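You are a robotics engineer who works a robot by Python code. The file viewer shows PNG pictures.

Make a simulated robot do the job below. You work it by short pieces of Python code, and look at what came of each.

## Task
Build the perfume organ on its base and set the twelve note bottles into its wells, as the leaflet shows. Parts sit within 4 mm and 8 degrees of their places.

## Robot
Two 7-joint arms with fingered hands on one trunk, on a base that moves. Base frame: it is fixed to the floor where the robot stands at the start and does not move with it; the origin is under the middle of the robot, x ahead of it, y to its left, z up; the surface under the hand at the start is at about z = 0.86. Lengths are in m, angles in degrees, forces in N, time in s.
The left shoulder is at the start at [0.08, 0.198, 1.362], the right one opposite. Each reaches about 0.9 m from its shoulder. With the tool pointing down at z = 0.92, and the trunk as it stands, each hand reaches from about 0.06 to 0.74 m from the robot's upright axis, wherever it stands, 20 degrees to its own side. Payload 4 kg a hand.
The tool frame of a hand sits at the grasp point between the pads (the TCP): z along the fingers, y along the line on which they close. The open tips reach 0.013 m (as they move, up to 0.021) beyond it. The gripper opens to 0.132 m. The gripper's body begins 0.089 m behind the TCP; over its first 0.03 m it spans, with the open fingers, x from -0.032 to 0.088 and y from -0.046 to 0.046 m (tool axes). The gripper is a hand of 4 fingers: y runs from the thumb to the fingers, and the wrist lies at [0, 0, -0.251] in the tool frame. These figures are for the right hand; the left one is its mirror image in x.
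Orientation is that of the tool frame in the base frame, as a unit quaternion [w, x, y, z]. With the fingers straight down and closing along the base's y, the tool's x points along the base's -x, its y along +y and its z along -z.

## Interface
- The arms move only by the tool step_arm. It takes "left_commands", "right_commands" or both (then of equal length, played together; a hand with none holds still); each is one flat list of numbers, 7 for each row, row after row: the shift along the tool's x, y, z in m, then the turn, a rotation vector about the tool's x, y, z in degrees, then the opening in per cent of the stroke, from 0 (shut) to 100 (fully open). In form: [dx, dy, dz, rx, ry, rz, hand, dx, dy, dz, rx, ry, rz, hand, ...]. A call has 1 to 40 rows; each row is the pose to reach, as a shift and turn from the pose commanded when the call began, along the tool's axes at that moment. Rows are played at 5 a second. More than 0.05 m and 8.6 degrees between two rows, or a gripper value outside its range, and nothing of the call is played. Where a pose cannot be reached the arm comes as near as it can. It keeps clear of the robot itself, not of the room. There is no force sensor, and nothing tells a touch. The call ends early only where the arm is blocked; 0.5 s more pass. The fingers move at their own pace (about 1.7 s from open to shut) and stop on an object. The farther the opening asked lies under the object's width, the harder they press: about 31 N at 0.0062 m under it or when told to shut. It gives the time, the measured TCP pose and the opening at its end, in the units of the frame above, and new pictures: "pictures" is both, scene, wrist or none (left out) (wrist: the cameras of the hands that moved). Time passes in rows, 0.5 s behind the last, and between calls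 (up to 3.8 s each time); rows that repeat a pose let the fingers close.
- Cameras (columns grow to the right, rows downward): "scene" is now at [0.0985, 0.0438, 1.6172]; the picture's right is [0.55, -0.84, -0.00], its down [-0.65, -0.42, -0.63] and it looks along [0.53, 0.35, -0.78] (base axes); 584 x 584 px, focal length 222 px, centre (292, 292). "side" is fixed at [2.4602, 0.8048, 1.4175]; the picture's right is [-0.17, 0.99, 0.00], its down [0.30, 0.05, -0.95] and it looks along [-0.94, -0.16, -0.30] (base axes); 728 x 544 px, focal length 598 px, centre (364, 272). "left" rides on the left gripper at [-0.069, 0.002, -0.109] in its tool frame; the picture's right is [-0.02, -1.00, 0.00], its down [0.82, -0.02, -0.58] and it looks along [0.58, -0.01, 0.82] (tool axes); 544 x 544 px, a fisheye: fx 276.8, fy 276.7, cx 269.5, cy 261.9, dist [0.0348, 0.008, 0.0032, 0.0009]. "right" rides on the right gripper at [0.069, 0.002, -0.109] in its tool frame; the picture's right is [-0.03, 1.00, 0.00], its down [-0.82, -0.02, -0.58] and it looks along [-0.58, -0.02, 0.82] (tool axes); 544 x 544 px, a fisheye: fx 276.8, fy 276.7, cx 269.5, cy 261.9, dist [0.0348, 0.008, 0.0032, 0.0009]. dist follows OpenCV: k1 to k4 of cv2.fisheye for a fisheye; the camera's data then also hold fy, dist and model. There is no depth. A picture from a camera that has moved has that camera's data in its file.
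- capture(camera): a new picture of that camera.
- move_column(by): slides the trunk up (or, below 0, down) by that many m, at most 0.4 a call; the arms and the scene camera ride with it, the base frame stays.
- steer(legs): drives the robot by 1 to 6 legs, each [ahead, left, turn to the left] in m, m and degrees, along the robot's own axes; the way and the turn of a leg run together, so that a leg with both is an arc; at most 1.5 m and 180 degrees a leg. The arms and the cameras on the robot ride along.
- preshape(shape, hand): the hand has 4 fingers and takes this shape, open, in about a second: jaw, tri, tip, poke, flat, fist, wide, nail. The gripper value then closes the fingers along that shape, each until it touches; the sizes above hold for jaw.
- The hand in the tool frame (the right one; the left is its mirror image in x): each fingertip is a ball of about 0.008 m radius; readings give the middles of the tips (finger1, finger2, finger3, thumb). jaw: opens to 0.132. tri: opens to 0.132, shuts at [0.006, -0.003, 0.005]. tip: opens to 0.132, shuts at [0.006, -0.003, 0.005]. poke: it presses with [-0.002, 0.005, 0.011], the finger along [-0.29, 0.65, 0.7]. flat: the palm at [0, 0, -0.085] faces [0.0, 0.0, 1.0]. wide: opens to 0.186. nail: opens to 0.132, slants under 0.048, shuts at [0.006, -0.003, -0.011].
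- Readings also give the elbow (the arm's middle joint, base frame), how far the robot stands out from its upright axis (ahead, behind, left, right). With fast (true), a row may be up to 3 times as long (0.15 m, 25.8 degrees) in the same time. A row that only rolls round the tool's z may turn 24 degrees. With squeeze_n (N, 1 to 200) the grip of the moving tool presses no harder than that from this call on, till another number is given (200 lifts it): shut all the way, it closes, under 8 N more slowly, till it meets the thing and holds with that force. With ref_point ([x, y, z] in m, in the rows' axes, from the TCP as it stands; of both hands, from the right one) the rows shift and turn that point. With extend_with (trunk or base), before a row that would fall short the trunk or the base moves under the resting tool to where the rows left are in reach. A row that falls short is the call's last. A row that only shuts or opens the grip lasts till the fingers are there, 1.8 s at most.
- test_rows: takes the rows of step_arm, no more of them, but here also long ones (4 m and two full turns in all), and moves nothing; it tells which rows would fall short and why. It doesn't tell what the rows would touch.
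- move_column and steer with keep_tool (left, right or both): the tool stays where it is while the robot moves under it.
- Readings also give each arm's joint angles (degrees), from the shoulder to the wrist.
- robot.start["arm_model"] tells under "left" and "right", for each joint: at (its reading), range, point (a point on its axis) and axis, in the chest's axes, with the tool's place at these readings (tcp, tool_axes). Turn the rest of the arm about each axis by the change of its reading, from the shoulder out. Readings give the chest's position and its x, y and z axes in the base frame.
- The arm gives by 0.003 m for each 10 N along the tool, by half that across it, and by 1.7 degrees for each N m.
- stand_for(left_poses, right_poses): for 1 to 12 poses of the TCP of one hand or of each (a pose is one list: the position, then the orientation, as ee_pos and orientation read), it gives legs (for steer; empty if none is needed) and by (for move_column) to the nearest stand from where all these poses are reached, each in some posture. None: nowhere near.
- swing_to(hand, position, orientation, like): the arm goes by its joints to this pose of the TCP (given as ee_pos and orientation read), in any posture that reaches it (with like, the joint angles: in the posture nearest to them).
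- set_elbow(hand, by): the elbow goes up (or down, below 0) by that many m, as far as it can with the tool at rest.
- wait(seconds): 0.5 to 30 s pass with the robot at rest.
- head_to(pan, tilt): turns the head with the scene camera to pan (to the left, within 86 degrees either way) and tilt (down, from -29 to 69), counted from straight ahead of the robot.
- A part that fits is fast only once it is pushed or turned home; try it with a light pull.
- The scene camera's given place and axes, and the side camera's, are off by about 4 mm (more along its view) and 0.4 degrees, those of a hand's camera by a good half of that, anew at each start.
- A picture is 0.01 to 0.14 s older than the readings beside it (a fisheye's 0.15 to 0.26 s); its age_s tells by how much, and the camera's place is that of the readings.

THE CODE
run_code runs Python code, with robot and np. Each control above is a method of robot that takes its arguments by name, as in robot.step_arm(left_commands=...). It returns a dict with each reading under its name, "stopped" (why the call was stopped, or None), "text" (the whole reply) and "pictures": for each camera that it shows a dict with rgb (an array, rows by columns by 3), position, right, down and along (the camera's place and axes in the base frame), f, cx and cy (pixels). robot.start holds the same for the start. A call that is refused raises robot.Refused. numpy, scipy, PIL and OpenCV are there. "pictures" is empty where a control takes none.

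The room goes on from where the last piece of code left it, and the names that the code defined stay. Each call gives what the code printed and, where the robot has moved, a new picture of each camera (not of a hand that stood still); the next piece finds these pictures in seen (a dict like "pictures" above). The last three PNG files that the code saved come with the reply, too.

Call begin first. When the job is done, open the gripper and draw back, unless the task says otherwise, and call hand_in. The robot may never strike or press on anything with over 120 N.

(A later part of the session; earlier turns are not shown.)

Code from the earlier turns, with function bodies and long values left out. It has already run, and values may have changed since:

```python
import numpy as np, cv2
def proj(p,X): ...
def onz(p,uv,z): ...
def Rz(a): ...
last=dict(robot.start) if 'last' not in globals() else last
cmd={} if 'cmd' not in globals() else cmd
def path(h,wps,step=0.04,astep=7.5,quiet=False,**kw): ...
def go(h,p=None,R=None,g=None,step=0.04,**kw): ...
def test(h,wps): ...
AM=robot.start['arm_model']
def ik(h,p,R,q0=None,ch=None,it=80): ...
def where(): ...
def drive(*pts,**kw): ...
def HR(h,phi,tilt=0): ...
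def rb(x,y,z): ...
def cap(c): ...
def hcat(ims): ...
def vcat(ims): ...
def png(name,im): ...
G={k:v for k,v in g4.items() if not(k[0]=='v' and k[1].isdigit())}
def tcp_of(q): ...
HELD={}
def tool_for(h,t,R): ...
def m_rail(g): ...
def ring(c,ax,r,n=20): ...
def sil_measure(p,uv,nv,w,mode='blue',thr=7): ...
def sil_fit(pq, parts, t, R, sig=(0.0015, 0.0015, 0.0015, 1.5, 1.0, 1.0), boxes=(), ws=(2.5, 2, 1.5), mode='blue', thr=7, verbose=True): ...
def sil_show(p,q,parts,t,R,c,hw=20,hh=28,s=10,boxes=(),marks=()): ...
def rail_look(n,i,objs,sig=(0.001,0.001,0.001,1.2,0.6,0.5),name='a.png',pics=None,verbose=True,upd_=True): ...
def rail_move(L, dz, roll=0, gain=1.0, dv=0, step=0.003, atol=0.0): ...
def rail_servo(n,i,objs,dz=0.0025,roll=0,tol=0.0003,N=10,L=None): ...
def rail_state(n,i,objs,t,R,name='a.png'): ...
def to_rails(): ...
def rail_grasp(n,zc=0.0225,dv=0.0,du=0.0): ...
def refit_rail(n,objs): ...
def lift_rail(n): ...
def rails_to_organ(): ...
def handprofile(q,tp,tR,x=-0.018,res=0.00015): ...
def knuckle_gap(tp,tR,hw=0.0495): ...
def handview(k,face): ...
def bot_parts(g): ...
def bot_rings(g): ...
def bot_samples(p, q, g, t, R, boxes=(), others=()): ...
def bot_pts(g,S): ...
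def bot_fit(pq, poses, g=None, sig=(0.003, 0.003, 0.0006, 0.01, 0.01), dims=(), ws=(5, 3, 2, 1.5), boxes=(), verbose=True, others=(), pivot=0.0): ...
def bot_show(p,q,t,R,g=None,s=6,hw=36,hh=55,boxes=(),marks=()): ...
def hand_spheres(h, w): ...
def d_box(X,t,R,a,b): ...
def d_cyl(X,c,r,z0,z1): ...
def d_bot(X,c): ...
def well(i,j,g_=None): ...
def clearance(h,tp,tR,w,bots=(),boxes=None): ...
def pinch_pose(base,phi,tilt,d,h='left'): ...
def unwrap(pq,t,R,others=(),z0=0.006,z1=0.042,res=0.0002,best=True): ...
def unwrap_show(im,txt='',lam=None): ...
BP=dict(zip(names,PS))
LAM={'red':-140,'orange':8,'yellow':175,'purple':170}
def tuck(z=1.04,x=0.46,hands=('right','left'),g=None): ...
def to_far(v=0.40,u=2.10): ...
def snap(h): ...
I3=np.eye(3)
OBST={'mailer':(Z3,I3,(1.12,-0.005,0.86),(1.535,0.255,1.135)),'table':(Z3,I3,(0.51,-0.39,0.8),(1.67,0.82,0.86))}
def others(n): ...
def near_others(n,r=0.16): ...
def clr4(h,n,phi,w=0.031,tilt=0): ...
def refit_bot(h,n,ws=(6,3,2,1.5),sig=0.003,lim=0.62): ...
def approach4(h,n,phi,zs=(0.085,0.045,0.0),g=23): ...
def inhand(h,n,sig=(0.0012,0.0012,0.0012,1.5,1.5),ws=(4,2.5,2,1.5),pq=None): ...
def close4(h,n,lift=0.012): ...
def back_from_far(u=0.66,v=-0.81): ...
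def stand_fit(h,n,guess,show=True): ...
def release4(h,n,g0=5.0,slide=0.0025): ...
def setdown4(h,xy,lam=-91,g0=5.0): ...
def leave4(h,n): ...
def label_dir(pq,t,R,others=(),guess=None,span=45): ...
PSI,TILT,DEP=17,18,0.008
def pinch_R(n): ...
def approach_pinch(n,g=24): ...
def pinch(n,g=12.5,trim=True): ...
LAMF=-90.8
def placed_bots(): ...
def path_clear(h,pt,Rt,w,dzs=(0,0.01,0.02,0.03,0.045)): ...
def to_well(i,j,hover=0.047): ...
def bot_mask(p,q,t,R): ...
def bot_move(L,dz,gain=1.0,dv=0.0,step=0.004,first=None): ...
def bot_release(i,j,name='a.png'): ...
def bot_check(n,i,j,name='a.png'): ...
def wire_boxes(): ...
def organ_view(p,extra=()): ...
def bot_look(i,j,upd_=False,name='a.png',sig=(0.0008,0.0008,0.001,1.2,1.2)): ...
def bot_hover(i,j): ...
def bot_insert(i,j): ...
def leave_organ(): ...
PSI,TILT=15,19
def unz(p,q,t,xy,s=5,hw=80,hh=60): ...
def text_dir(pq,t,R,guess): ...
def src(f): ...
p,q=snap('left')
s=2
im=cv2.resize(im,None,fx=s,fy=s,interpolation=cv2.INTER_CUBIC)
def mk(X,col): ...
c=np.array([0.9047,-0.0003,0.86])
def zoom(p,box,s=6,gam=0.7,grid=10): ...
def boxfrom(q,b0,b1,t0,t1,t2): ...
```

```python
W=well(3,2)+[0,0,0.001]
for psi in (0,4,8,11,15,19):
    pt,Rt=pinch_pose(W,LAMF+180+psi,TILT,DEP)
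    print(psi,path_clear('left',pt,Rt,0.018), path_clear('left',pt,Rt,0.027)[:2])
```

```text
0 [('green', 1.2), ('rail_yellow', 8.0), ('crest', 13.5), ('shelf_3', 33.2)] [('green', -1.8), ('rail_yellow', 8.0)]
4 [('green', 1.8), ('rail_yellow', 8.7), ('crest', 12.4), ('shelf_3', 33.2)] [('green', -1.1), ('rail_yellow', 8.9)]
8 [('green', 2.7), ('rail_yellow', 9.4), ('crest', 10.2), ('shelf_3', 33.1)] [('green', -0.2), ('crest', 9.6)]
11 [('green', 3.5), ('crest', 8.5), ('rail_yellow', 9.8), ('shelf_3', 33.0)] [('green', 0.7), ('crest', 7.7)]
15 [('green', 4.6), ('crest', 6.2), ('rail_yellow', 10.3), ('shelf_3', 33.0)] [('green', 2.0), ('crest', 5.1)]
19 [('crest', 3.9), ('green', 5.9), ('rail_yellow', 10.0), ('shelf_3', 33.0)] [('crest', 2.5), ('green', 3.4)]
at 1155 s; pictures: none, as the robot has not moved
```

```python
L13='''
def px(h): return np.array([0.018 if h=='left' else -0.018,0,0.005])
def grab_clear(h,n,phi,tilt=0,dep=0.011,w=0.032):
    c={}
    for dz in (0,0.01,0.02,0.035,0.05):
        pt,Rt=pinch_pose(BP[n][0]+[0,0,dz],phi,tilt,dep,h)
        for k,v in clearance(h,pt,Rt,w,others(n),OBST).items(): c[k]=min(c.get(k,999),v)
    return sorted(c.items(),key=lambda kv:kv[1])[:4]
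def grab_down(h,n,phi,tilt=0,dep=0.011,g=24,hover=0.05,minc=4):
    c=grab_clear(h,n,phi,tilt,dep); print(' clear',c); assert c[0][1]>minc
    pt,Rt=pinch_pose(BP[n][0],phi,tilt,dep,h); go(h,pt+[0,0,hover],Rt,g=g,quiet=True)
    for dz in (0.024,0.0):
        p,q,t=refit_bot(h,n); cmd[h]=tcp_of(q)
        pt,Rt=pinch_pose(BP[n][0],phi,tilt,dep,h); go(h,pt+[0,0,dz],Rt,step=0.01 if dz else 0.006,quiet=True)
    for k in range(3):
        p,q,t=refit_bot(h,n); tp,tR=tcp_of(q); e=tR.T@(np.r_[t[:2],0.8602]+[0,0,G['Bt']-dep]-tp)-px(h); print('  cap - pinch (tool) mm',(e*1000).round(1))
        if np.abs(e).max()<0.0013 or k==2: break
        go(h,cmd[h][0]+0.7*tR@e,step=0.002,quiet=True)
    grab_down.dep=dep
    return bot_show(p,q,t,I3,s=4,hw=110,hh=80)
def grab_shut(h,n,g=12.5):
    dep=grab_down.dep; p,q,t=refit_bot.last; assert p['cam']==h; tp,tR=tcp_of(q); t=np.r_[t[:2],0.8602]; e=tR.T@(t+[0,0,G['Bt']-dep]-tp)-px(h)
    if abs(e[1])>0.0007: go(h,cmd[h][0]+0.8*e[1]*tR[:,1],step=0.002,quiet=True); tp=tp+0.8*e[1]*tR[:,1]
    go(h,g=g,squeeze_n=20,quiet=True); HELD[h]=(n,tR.T@(t-tp),tR.T@Rz(LAM[n])); HELD0[h]=HELD[h]
    go(h,cmd[h][0]+[0,0,0.012],step=0.004,quiet=True)
    th0=HELD[h][1].copy(); im=inhand(h,n)
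    if np.linalg.norm(HELD[h][1]-th0)>0.005 or bot_fit.q[2]<0.6: png('a.png',im); raise RuntimeError('pinch off')
    return im
def put_over(h,xy,lam=-91):
    n=HELD[h][0]; t=np.array([xy[0],xy[1],0.8602]); pt,Rt=tool_for(h,t,Rz(lam))
    c=list(clearance(h,pt,Rt,0.034,others(n),OBST).items())[:3]; print(n,'clear',c); assert c[0][1]>5
    path(h,[(np.r_[pt[:2],cmd[h][0][2]],Rt,None,0.035),(pt+[0,0,0.008],Rt,None,0.02)],quiet=True)
    p,q=snap(h); im=inhand(h,n,pq=(p,q)); cmd[h]=tcp_of(q); put_over.last=(t,lam); return im
def put_down(h):
    n=HELD[h][0]; t,lam=put_over.last; th=HELD[h][1]; pt,Rt=tool_for(h,t,Rz(lam))
    # the height from the pick-up (table contact) and from the picture, averaged
    dzp=(Rt@(th-HELD0[h][1]))[2]; print('  in-hand height change mm',round(dzp*1000,1))
    go(h,pt+[0,0,0.5*dzp*(abs(dzp)<0.002)+0.0002],Rt,step=0.002,quiet=True)
    go(h,g=21,quiet=True); go(h,quiet=True); p0,R0=cmd[h]
    go(h,p0+[0,0,0.004],g=25,step=0.002,quiet=True); go(h,p0+[0,0,0.028],step=0.006,quiet=True)
    BP[n]=(t,I3); LAM[n]=lam; HELD.pop(h); p,q,t2=refit_bot(h,n)
    return bot_show(p,q,t2,I3,s=4,hw=110,hh=80)
'''
open('lib13.py','w').write(L13); HELD0={}; exec(L13)
print(grab_clear('left','white',132,19,0.008))
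im=grab_down('left','white',132,19,0.008,g=23); png('a.png',im)
```

```text
[('ppinkcap', 7.3), ('ppink', 15.0), ('pcream', 21.8), ('pcreamcap', 25.7)]
 clear [('ppinkcap', 7.3), ('ppink', 15.0), ('pcream', 21.8), ('pcreamcap', 25.7)]
  white moved [-0.7  0.9 -0.4] q (202, 0.25, 0.89) tcp-cmd [ 0.3 -0.8 -2.1] base in tool [-15.7   0.1 108.4]
  white moved [ 1.8 -1.4  0. ] q (229, 0.28, 0.89) tcp-cmd [-0.9 -1.1  1.8] base in tool [-12.1   1.6  85.8]
  white moved [-0.9  0.1  0.1] q (223, 0.31, 0.87) tcp-cmd [1.5 2.2 1.7] base in tool [-1.7 -3.  63.6]
  cap - pinch (tool) mm [-0.5 -3.2  1.5]
  white moved [ 0.4 -0.6  0.1] q (244, 0.3, 0.89) tcp-cmd [0.9 1.3 1.6] base in tool [-1.7  0.2 62.4]
  cap - pinch (tool) mm [-0.5  0.   0.2]
at 1162 s; pictures: scene, left, side, a.png
```

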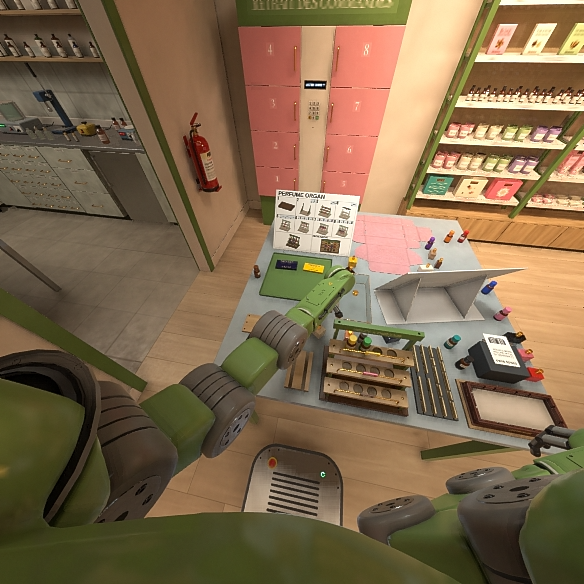

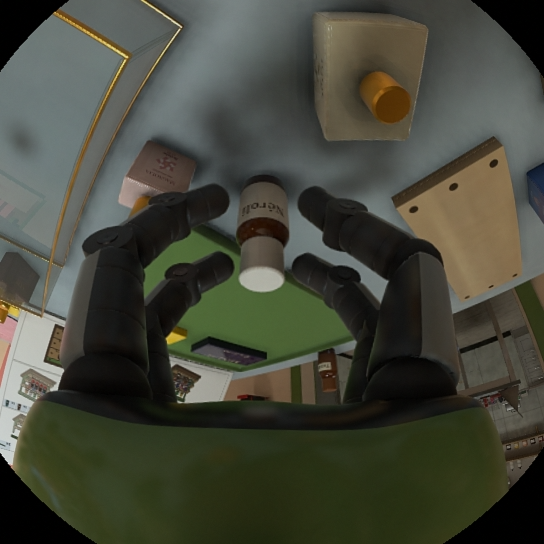

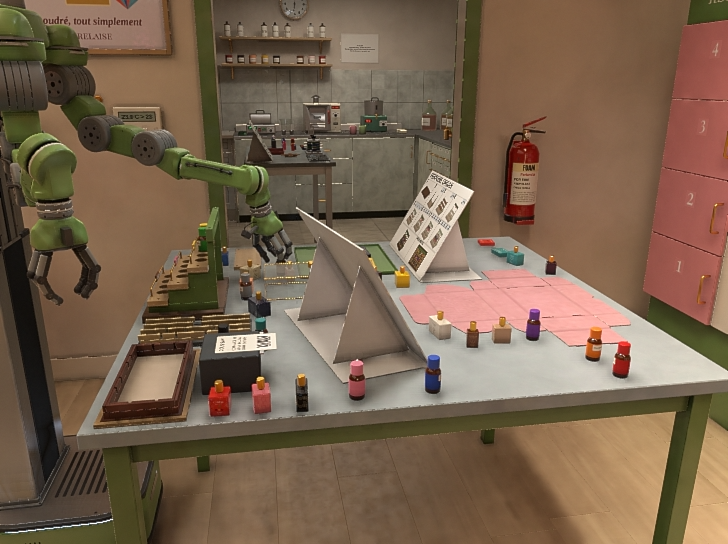

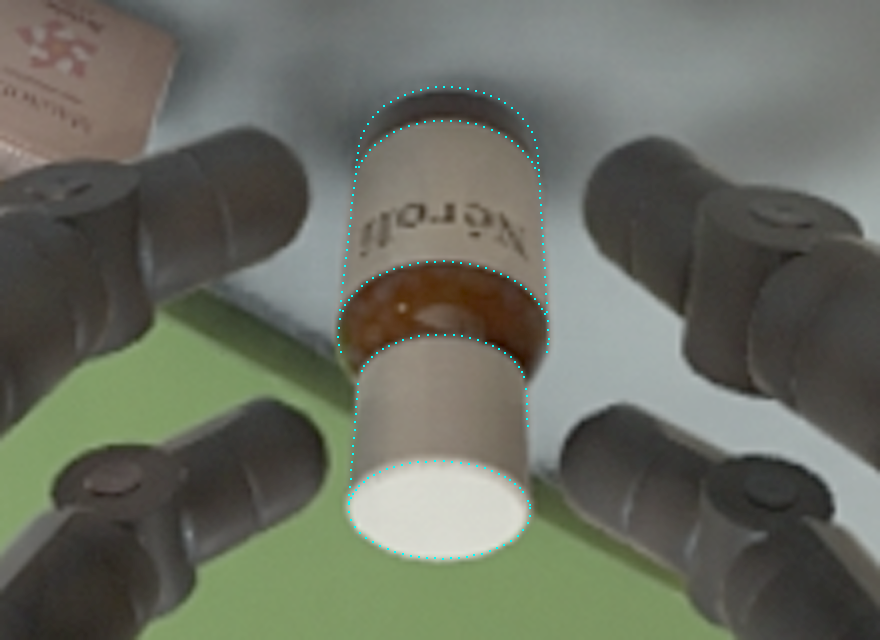

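```python
im=grab_shut('left','white')
p0,R0=cmd['left']
path('left',[(p0+[-0.003,-0.002,0.03],None,None,0.01),(np.r_[p0[0]-0.02,p0[1]-0.005,1.02],None,None,0.02),([0.76,-0.12,1.02],HR('left',100,19),None,0.03)],quiet=True)
drive((0.86,-0.85,90))
im2=inhand('left','white'); png('a.png',hcat([im,im2]))
```

```text
white in tool [-2.  -0.7 61.8] axis [17.7  0.1] world tilt [ 0.7 -0.3] q (159, 0.22, 0.92) w 0.0156
robot [ 0.857 -0.846 89.9  ] out [0.6, 0.275, 0.28, 0.621]
  white in tool [-1.9  0.1 61.8] axis [17.1 -0.6] world tilt [-0.5 -1.6] q (145, 0.24, 0.92) w 0.0153
at 1171 s; pictures: scene, right, left, side, a.png
```

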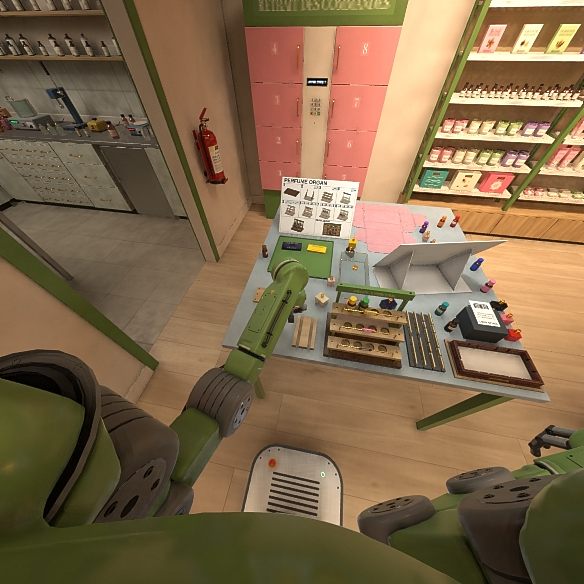

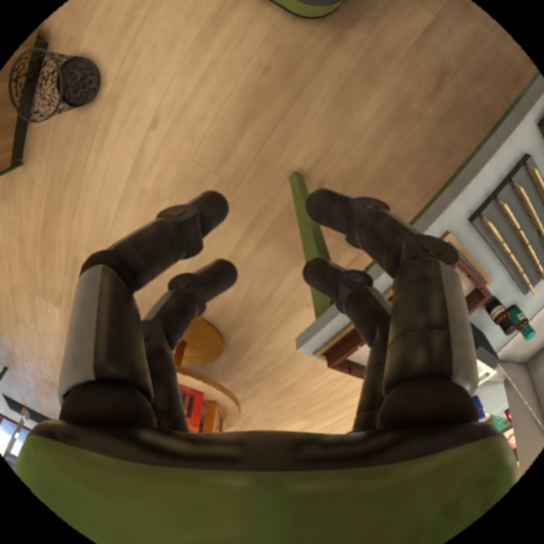

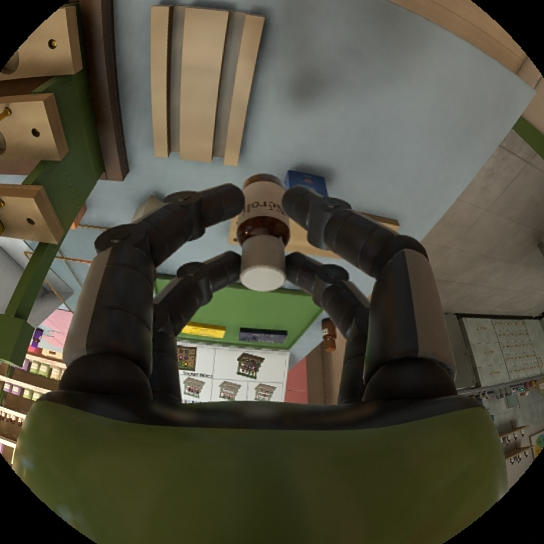

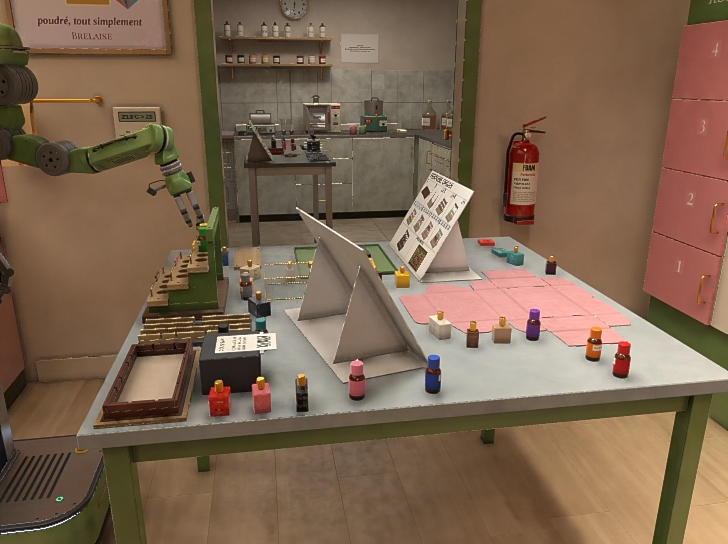

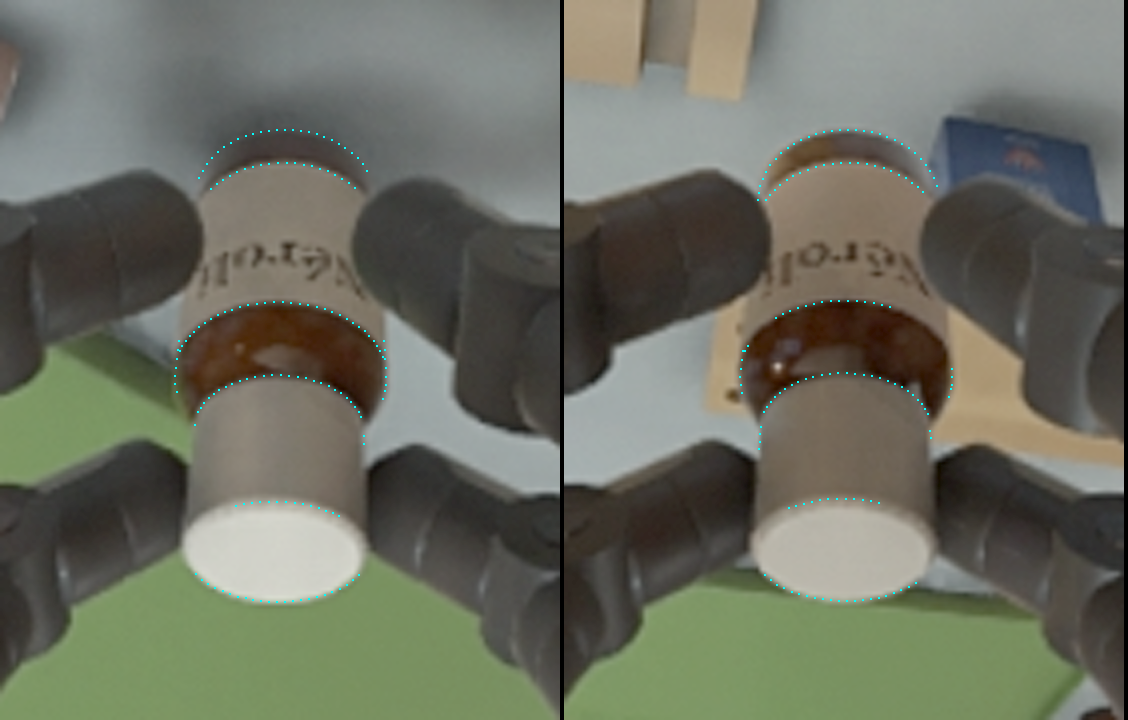

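```python
im=put_over('left',(0.715,-0.31),-91)
im2=put_down('left'); png('a.png',hcat([im,im2]))
```

```text
white clear [('rack', 27.0), ('table', 41.3), ('pblue', 95.0)]
  white in tool [-2.  -0.1 61.5] axis [17.  -0.3] world tilt [0.5 0.3] q (150, 0.23, 0.93) w 0.0155
  in-hand height change mm 0.8
  white moved [-2.2  3.3  0.5] q (222, 0.31, 0.91) tcp-cmd [-2.6  3.4  1.6] base in tool [-11.3   0.6  89.8]
at 1179 s; pictures: scene, left, side, a.png
```

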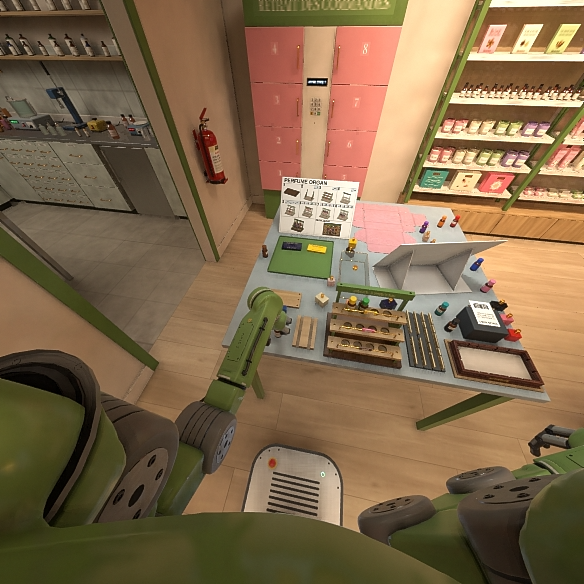

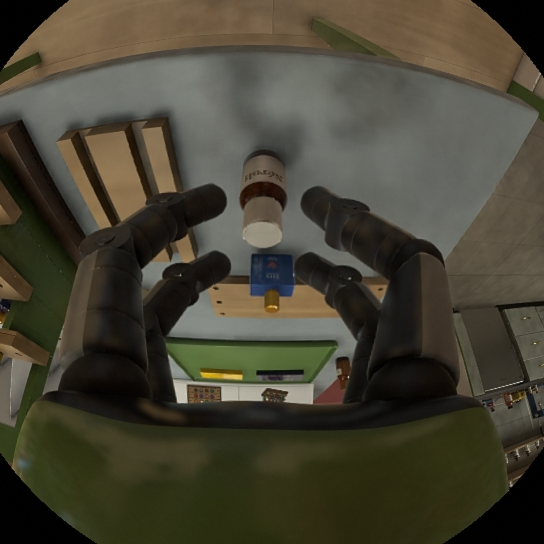

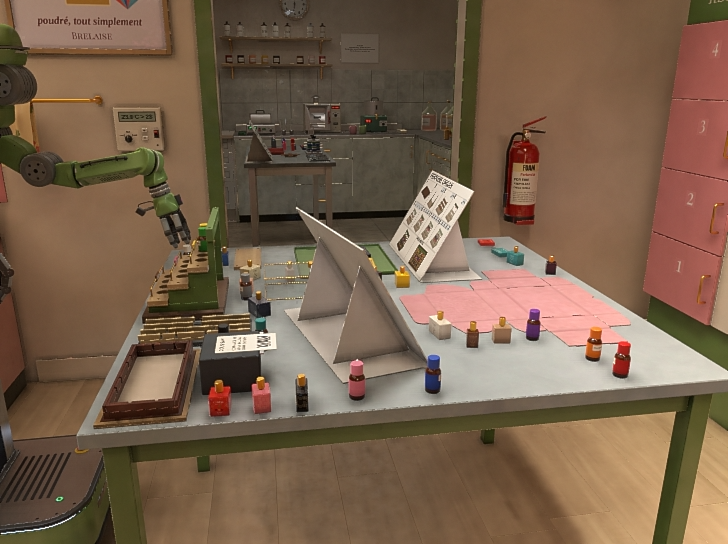

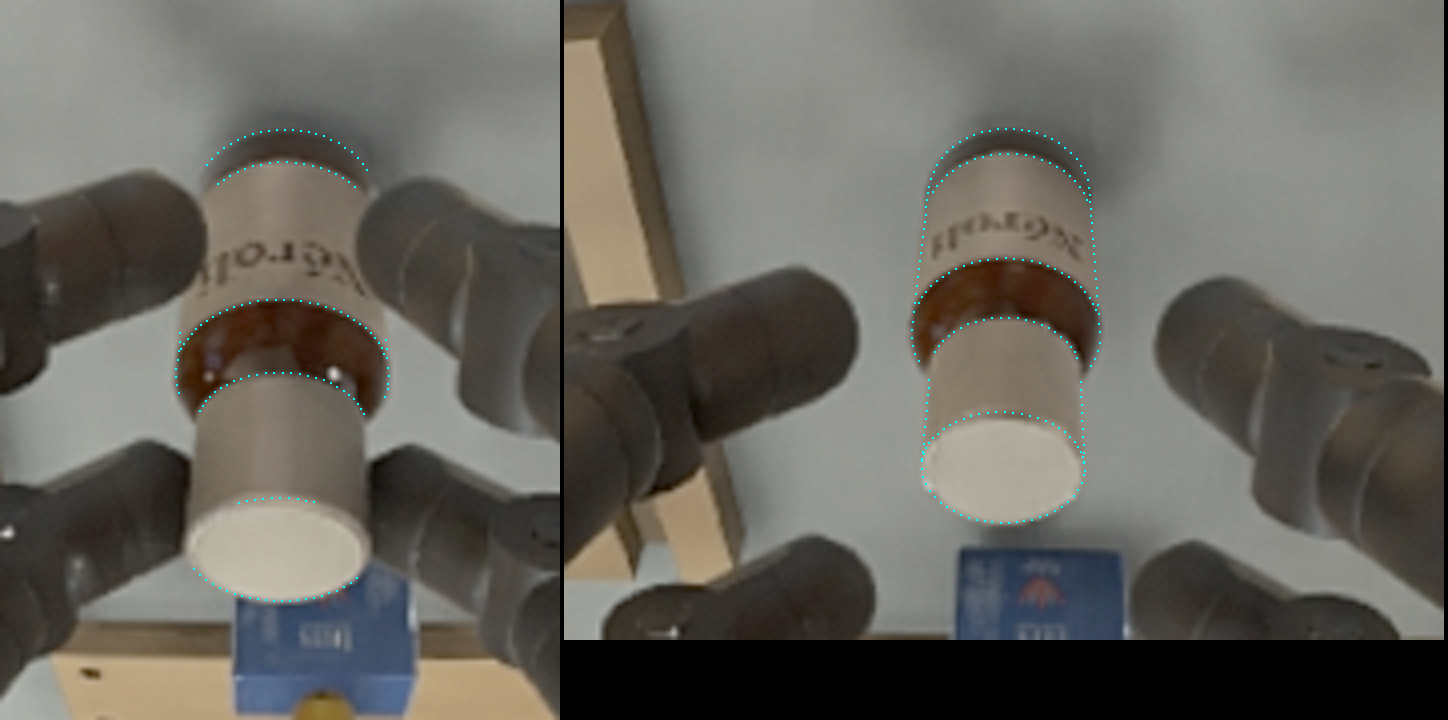

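```python
p,q,t=refit_bot.last; lam,imt=text_dir([(p,q)],t,I3,-91); assert abs(lam+91)<10; LAM['white']=lam
p0,R0=cmd['left']; path('left',[(p0+[0,0,0.03],None,None,0.015),([0.70,-0.33,1.03],HR('left',104,19),None,0.03)],quiet=True)
# the hand would ride over the organ's left side: bring it left first
go('left',[0.62,-0.35,1.04],quiet=True)
drive((1.03,-0.85,90))
im=grab_down('left','white',LAM['white']+180+PSI,TILT,DEP); im2=grab_shut('left','white'); png('a.png',vcat([hcat([im,im2]),imt]))
```

```text
text -142.5 -37.5 -90.0
robot [ 1.029 -0.844 90.1  ] out [0.53, 0.275, 0.304, 0.623]
 clear [('rack', 24.4), ('table', 40.9), ('pblue', 88.0), ('shelf_1', 128.6)]
  white moved [-0.  -0.1 -0.2] q (202, 0.23, 0.9) tcp-cmd [-0.1  2.6  0.2] base in tool [-20.  -1. 109.]
  white moved [ 0.1 -0.1  0.2] q (231, 0.26, 0.87) tcp-cmd [-1.   1.1 -1.2] base in tool [-10.8   1.   83. ]
  white moved [-0.2 -0.3  0.2] q (250, 0.31, 0.89) tcp-cmd [ 0.7 -1.4  2.7] base in tool [-1.4 -0.9 64.9]
  cap - pinch (tool) mm [ 0.4 -0.6  3. ]
  white moved [0.2 0.  0.7] q (258, 0.3, 0.92) tcp-cmd [ 0.8 -2.   2. ] base in tool [-0.8 -0.2 61.9]
  cap - pinch (tool) mm [0.8 0.1 0.5]
  white in tool [-0.6  0.1 62. ] axis [18.2 -0.3] world tilt [-0.4 -0.6] q (156, 0.27, 0.99) w 0.016
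at 1194 s; pictures: scene, right, left, side, a.png
```

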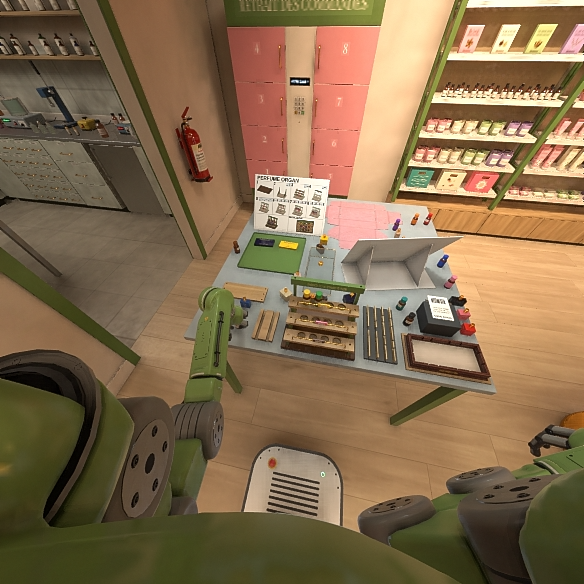

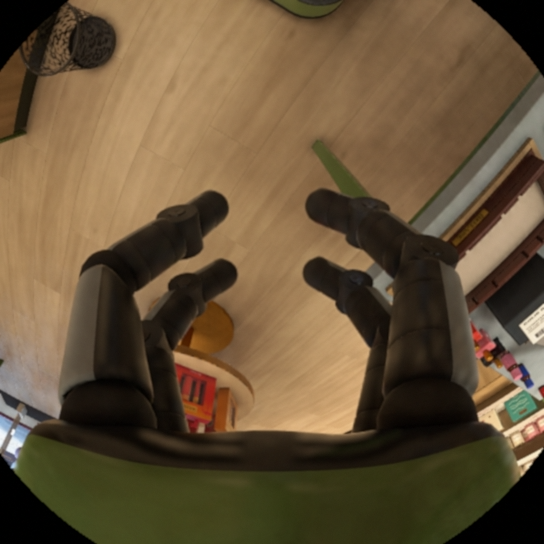

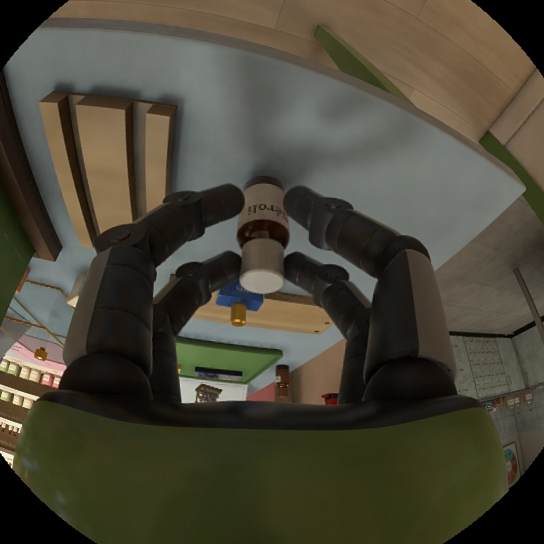

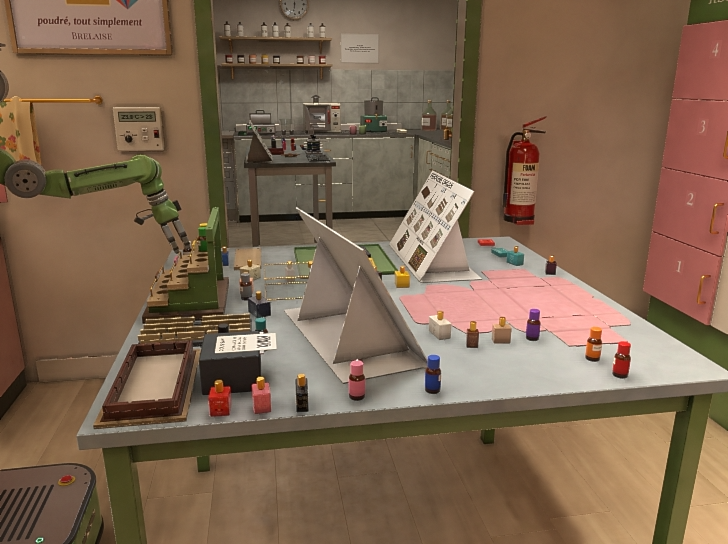

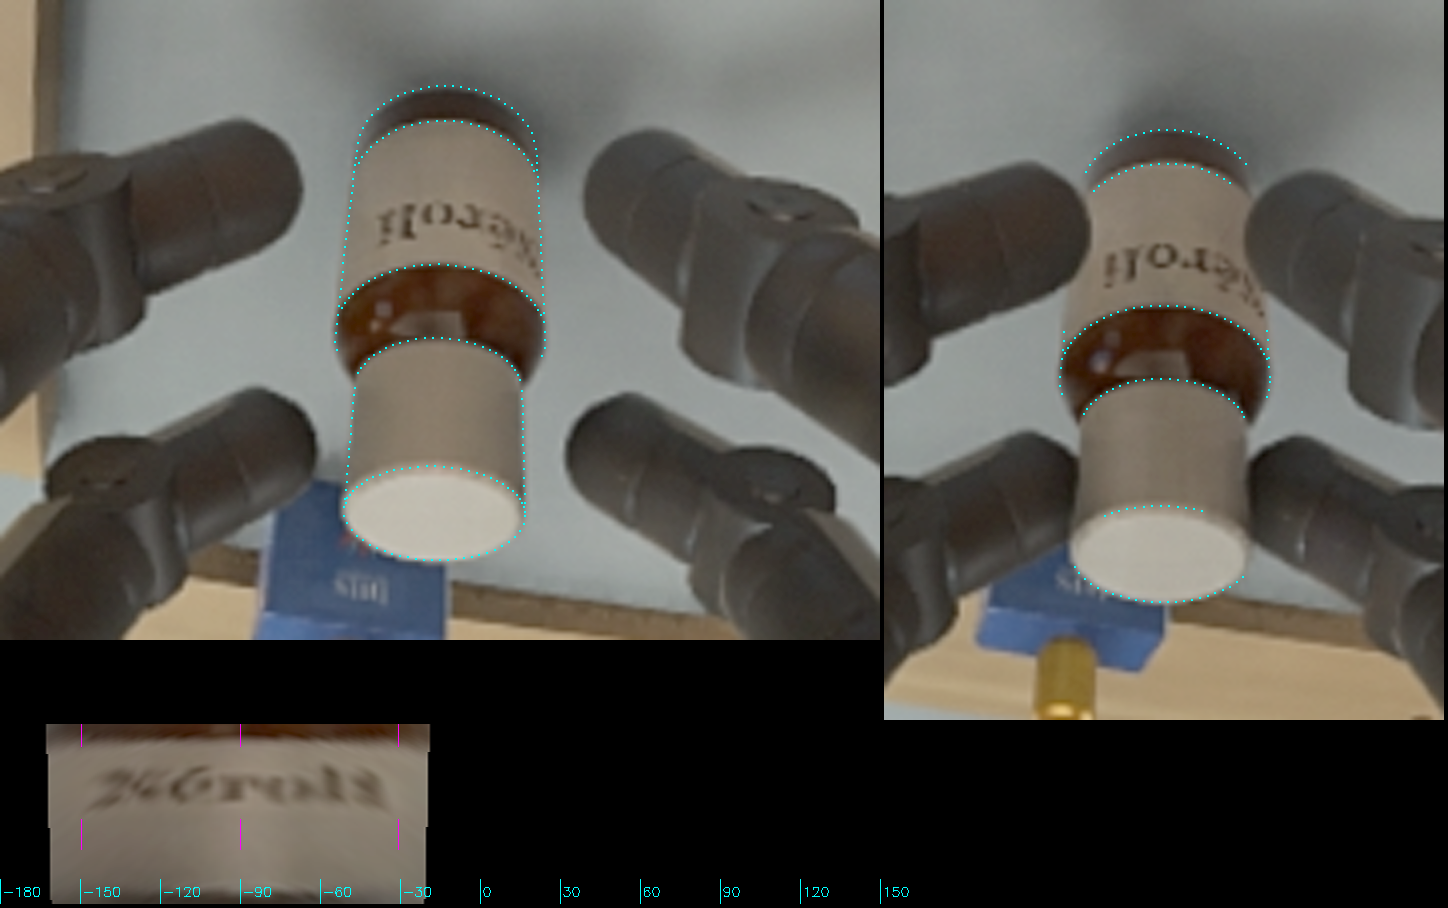

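```python
L=bot_hover(3,2)
```

```text
path clear [('green', 4.9), ('crest', 6.5), ('rail_yellow', 10.4), ('shelf_3', 32.8)]
  base-well [  2.8 -16.8  49.3] fit [  2.5 -16.9  49.3] tilt [0.4 0.2] | tcp-cmd [ 3.1 -1.5  3.3] (830, 0.32) (150, 0.27, 0.99) [('crest', 26.9), ('green', 40.4)]
  base-well [-0.3 -1.7 33.2] fit [-0.7 -2.3 33.7] tilt [0.6 0.4] | tcp-cmd [-0.2 -1.  -0.9] (868, 0.32) (145, 0.26, 0.95) [('crest', 8.7), ('green', 22.2)]
  base-well [-1.7 -0.5 12.6] fit [-1.7 -0.5 13. ] tilt [-0.  0.] | tcp-cmd [-1.7  0.1  0.2] (892, 0.35) (112, 0.23, 0.97) [('crest', 6.7), ('green', 7.9)]
  base-well [-0.4 -0.3 11.7] fit [-0.4 -0.2 12. ] tilt [-0.1 -0.1] | tcp-cmd [ 0.2  0.  -0.1] (871, 0.34) (118, 0.23, 0.97) [('crest', 6.5), ('green', 8.5)]
at 1205 s; pictures: scene, left, side, a.png
```

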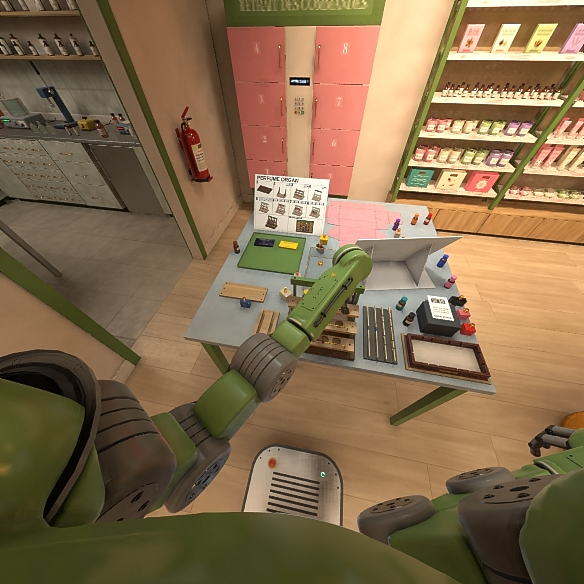

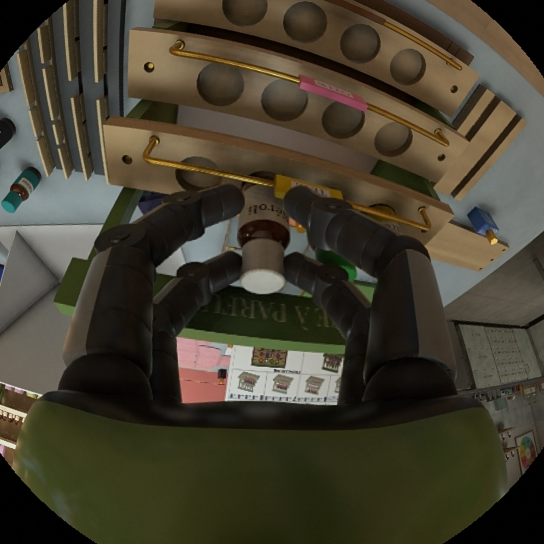

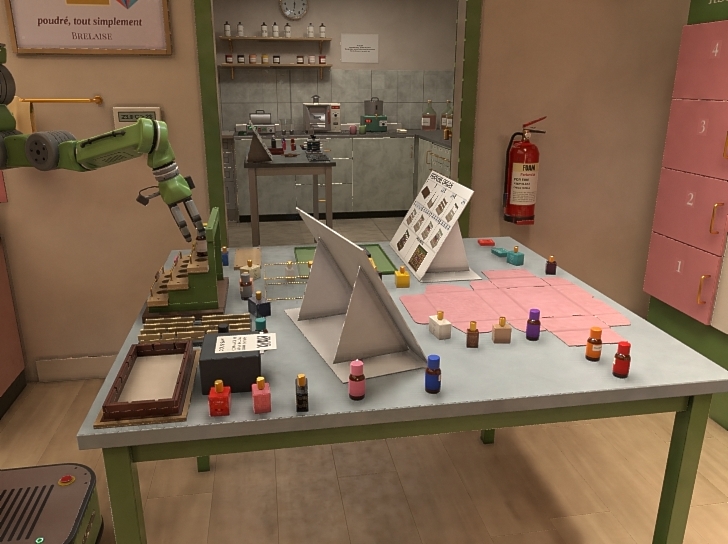

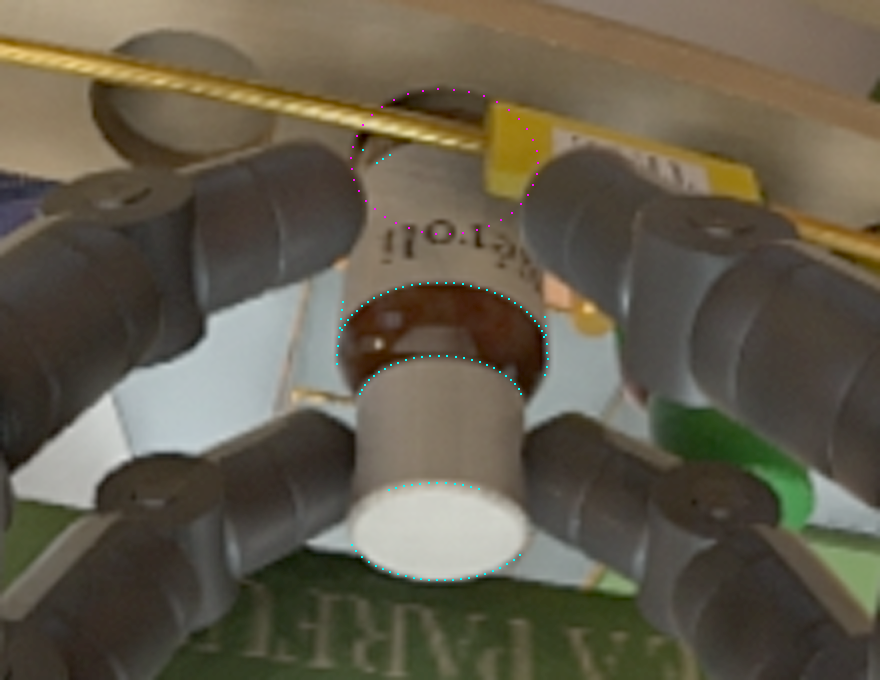

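```python
L=bot_insert(3,2); im=bot_release(3,2); LAM['white']=-90.8
```

```text
base-well [-0.6  1.8  3.5] fit [-0.7  0.7  3.7] tilt [-0.1  1.2] | tcp-cmd [-0.5  2.  -0.5] (859, 0.33) (115, 0.25, 0.97) [('crest', 4.5), ('green', 4.7)]
  base-well [ 0.   0.1 -0. ] fit [-0.1  0.2  0.4] tilt [0.1 0. ] | tcp-cmd [0.2 0.  0.7] (853, 0.35) (122, 0.21, 0.93) [('green', 4.7), ('crest', 6.5)]
  white placed: off mm [-0.3 -0.1  0. ] tilt [-0.4  0.4] (165, 0.21, 0.93)
  label -100.1 [(np.float64(-100.1), np.float64(8.1))]
at 1214 s; pictures: scene, left, side, a.png
```

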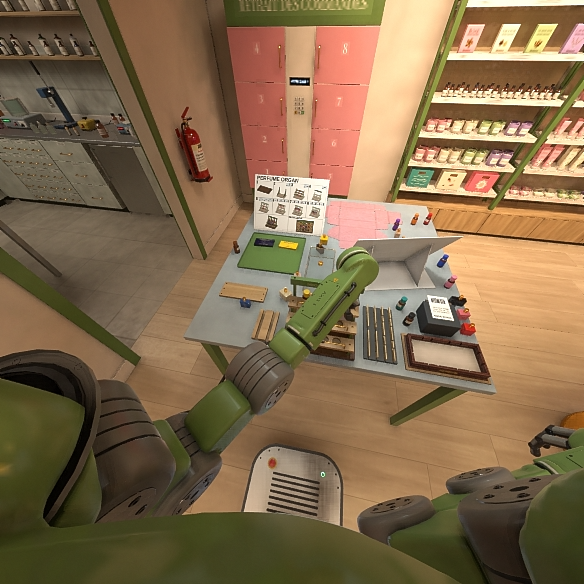

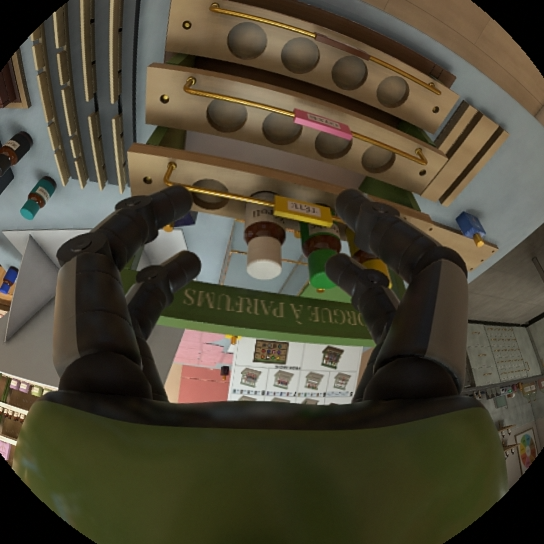

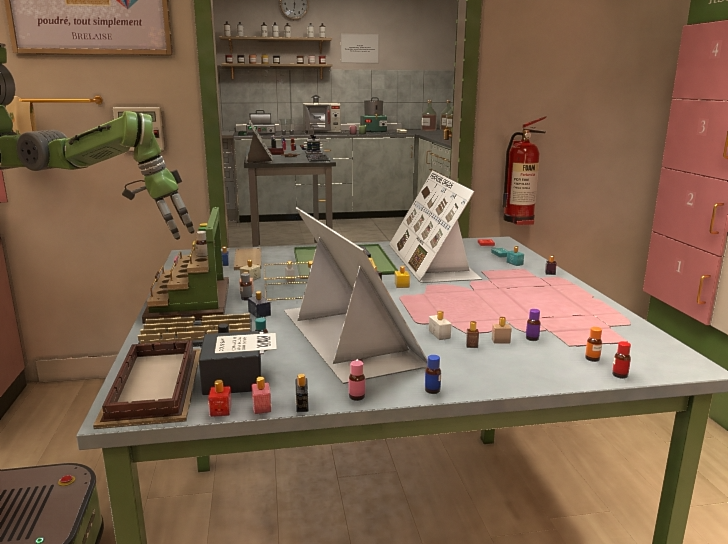

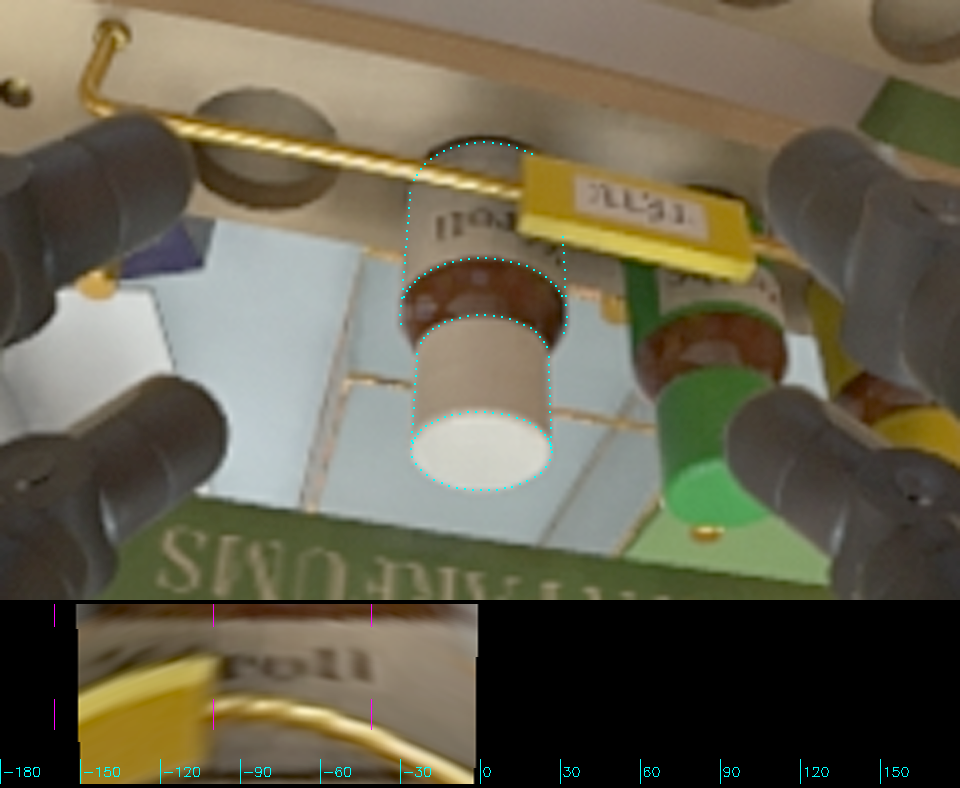

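```python
leave_organ()
path('right',[(rb(0.38,-0.40,1.04),HR('right',60,0))],quiet=True)
tuck(g=24); drive((1.05,-0.89,90)); to_far()
print(where()); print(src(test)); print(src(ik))
```

```text
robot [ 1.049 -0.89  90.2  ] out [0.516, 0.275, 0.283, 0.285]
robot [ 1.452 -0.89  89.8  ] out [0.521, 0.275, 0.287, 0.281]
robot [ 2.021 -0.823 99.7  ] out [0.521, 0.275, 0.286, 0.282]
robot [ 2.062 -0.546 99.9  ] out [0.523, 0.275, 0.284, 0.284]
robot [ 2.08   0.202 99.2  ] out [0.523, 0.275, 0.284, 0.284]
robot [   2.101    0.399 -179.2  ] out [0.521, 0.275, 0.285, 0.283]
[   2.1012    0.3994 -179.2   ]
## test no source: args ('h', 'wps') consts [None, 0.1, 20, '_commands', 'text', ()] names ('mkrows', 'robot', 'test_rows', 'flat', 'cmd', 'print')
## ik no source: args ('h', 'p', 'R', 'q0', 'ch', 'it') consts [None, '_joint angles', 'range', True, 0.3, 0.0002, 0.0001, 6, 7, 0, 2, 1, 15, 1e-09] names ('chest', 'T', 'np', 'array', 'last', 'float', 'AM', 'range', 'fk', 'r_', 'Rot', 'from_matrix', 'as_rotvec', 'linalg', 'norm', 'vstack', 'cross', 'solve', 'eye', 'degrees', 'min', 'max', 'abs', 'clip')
at 1241 s; pictures: scene, right, left, side
```

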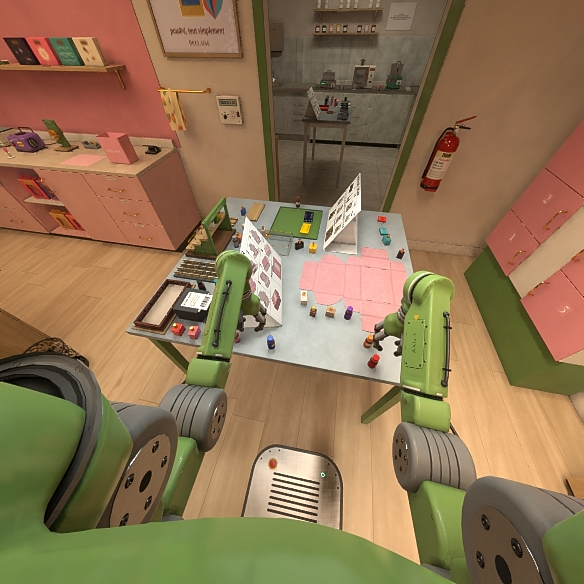

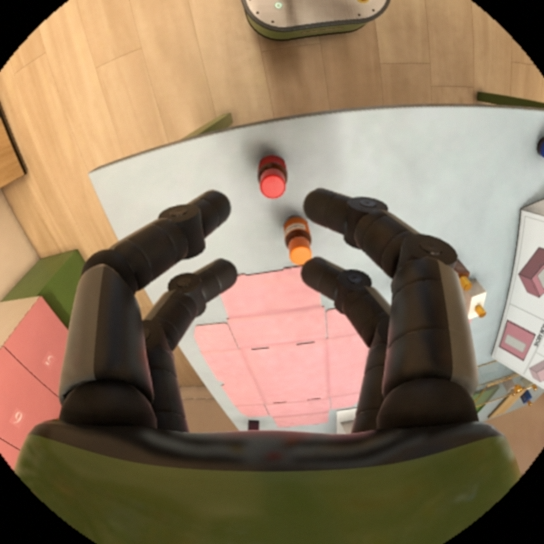

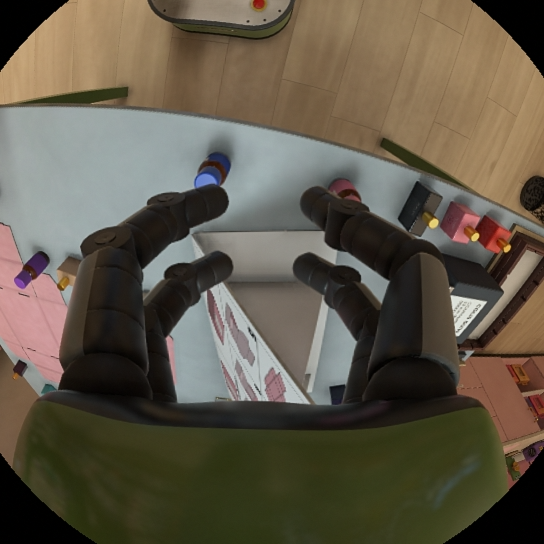

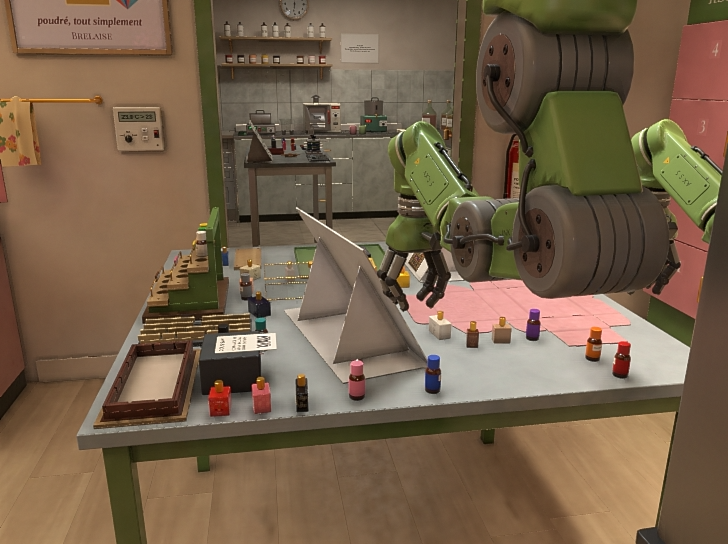

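```python
for h in('left','right'): print(h,np.round(last[h+'_joint angles'],0),[j['range'] for j in AM[h]['joints']] if 'joints' in AM[h] else AM[h].keys())
for phi in(170,190,210,230): print('orange',phi,grab_clear('right','orange',phi))
for phi in(220,240,260,280): print('purple',phi,grab_clear('left','purple',phi))
sc=cap('scene'); print(onz(sc,(540,390),0),onz(sc,(468,262),0))
```

```text
left [   3.  -31.   95.   46.   55. -141.  -29.] dict_keys(['at', 'range', 'point', 'axis', 'slides', 'tcp', 'tool_axes'])
right [  3. -26.  84.  57. 116. 152.  33.] dict_keys(['at', 'range', 'point', 'axis', 'slides', 'tcp', 'tool_axes'])
orange 170 [('red', 18.1), ('table', 49.5), ('purple', 97.9), ('pbeige', 116.2)]
orange 190 [('red', 29.8), ('table', 49.5), ('purple', 110.7), ('pbeige', 128.5)]
orange 210 [('red', 18.9), ('table', 49.5), ('purple', 123.0), ('pbeige', 143.2)]
orange 230 [('red', 6.0), ('table', 49.5), ('purple', 117.0), ('pbeige', 157.1)]
purple 220 [('pbeige', 20.9), ('table', 49.8), ('pbrown', 83.2), ('orange', 86.5)]
purple 240 [('pbeige', 28.7), ('table', 49.8), ('orange', 77.5), ('pbrown', 95.0)]
purple 260 [('pbeige', 38.8), ('table', 49.8), ('orange', 70.9), ('pbrown', 108.1)]
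purple 280 [('pbeige', 38.6), ('table', 49.8), ('orange', 72.4), ('pbrown', 110.0)]
[1.1878 2.0521 0.    ] [-0.1778  1.9704  0.    ]
at 1241 s; pictures: none, as the robot has not moved
```

```python
print(AM['left']['range'],AM['right']['range'])
im=grab_down('right','orange',190); p,q,t=refit_bot.last; lam,im2=label_dir([(p,q)],t,I3,guess=LAM['orange']); png('a.png',vcat([im,im2]))
```

```text
[[-107.0, 107.0], [-66.0, 124.0], [-26.0, 95.0], [2.0, 147.0], [-164.0, 164.0], [-164.0, 164.0], [-172.0, 172.0]] [[-107.0, 107.0], [-66.0, 124.0], [-26.0, 95.0], [2.0, 147.0], [-164.0, 164.0], [-164.0, 164.0], [-172.0, 172.0]]
 clear [('red', 29.8), ('table', 49.5), ('purple', 110.7), ('pbeige', 128.5)]
  orange moved [ 0.5 -1.6  0.3] q (158, 0.18, 0.96) tcp-cmd [-2.4 -0.2  0. ] base in tool [-15.6   2.1 112.1]
  orange moved [0.3 0.4 0.1] q (193, 0.24, 0.9) tcp-cmd [-0.6  1.3  0.2] base in tool [-17.4   1.3  86.5]
  orange moved [-1.   0.4 -0.3] q (203, 0.25, 0.85) tcp-cmd [ 0.1 -0.5 -1.8] base in tool [-18.6  -1.1  61. ]
  cap - pinch (tool) mm [-0.9 -1.3 -1.8]
  orange moved [ 2.2 -0.8  0.3] q (208, 0.21, 0.88) tcp-cmd [ 2.7 -0.8 -0.2] base in tool [-18.5   0.2  63.4]
  cap - pinch (tool) mm [-0.8  0.   1.1]
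  label 16.2 [(np.float64(16.2), np.float64(4.8))]
at 1247 s; pictures: scene, right, side, a.png
```

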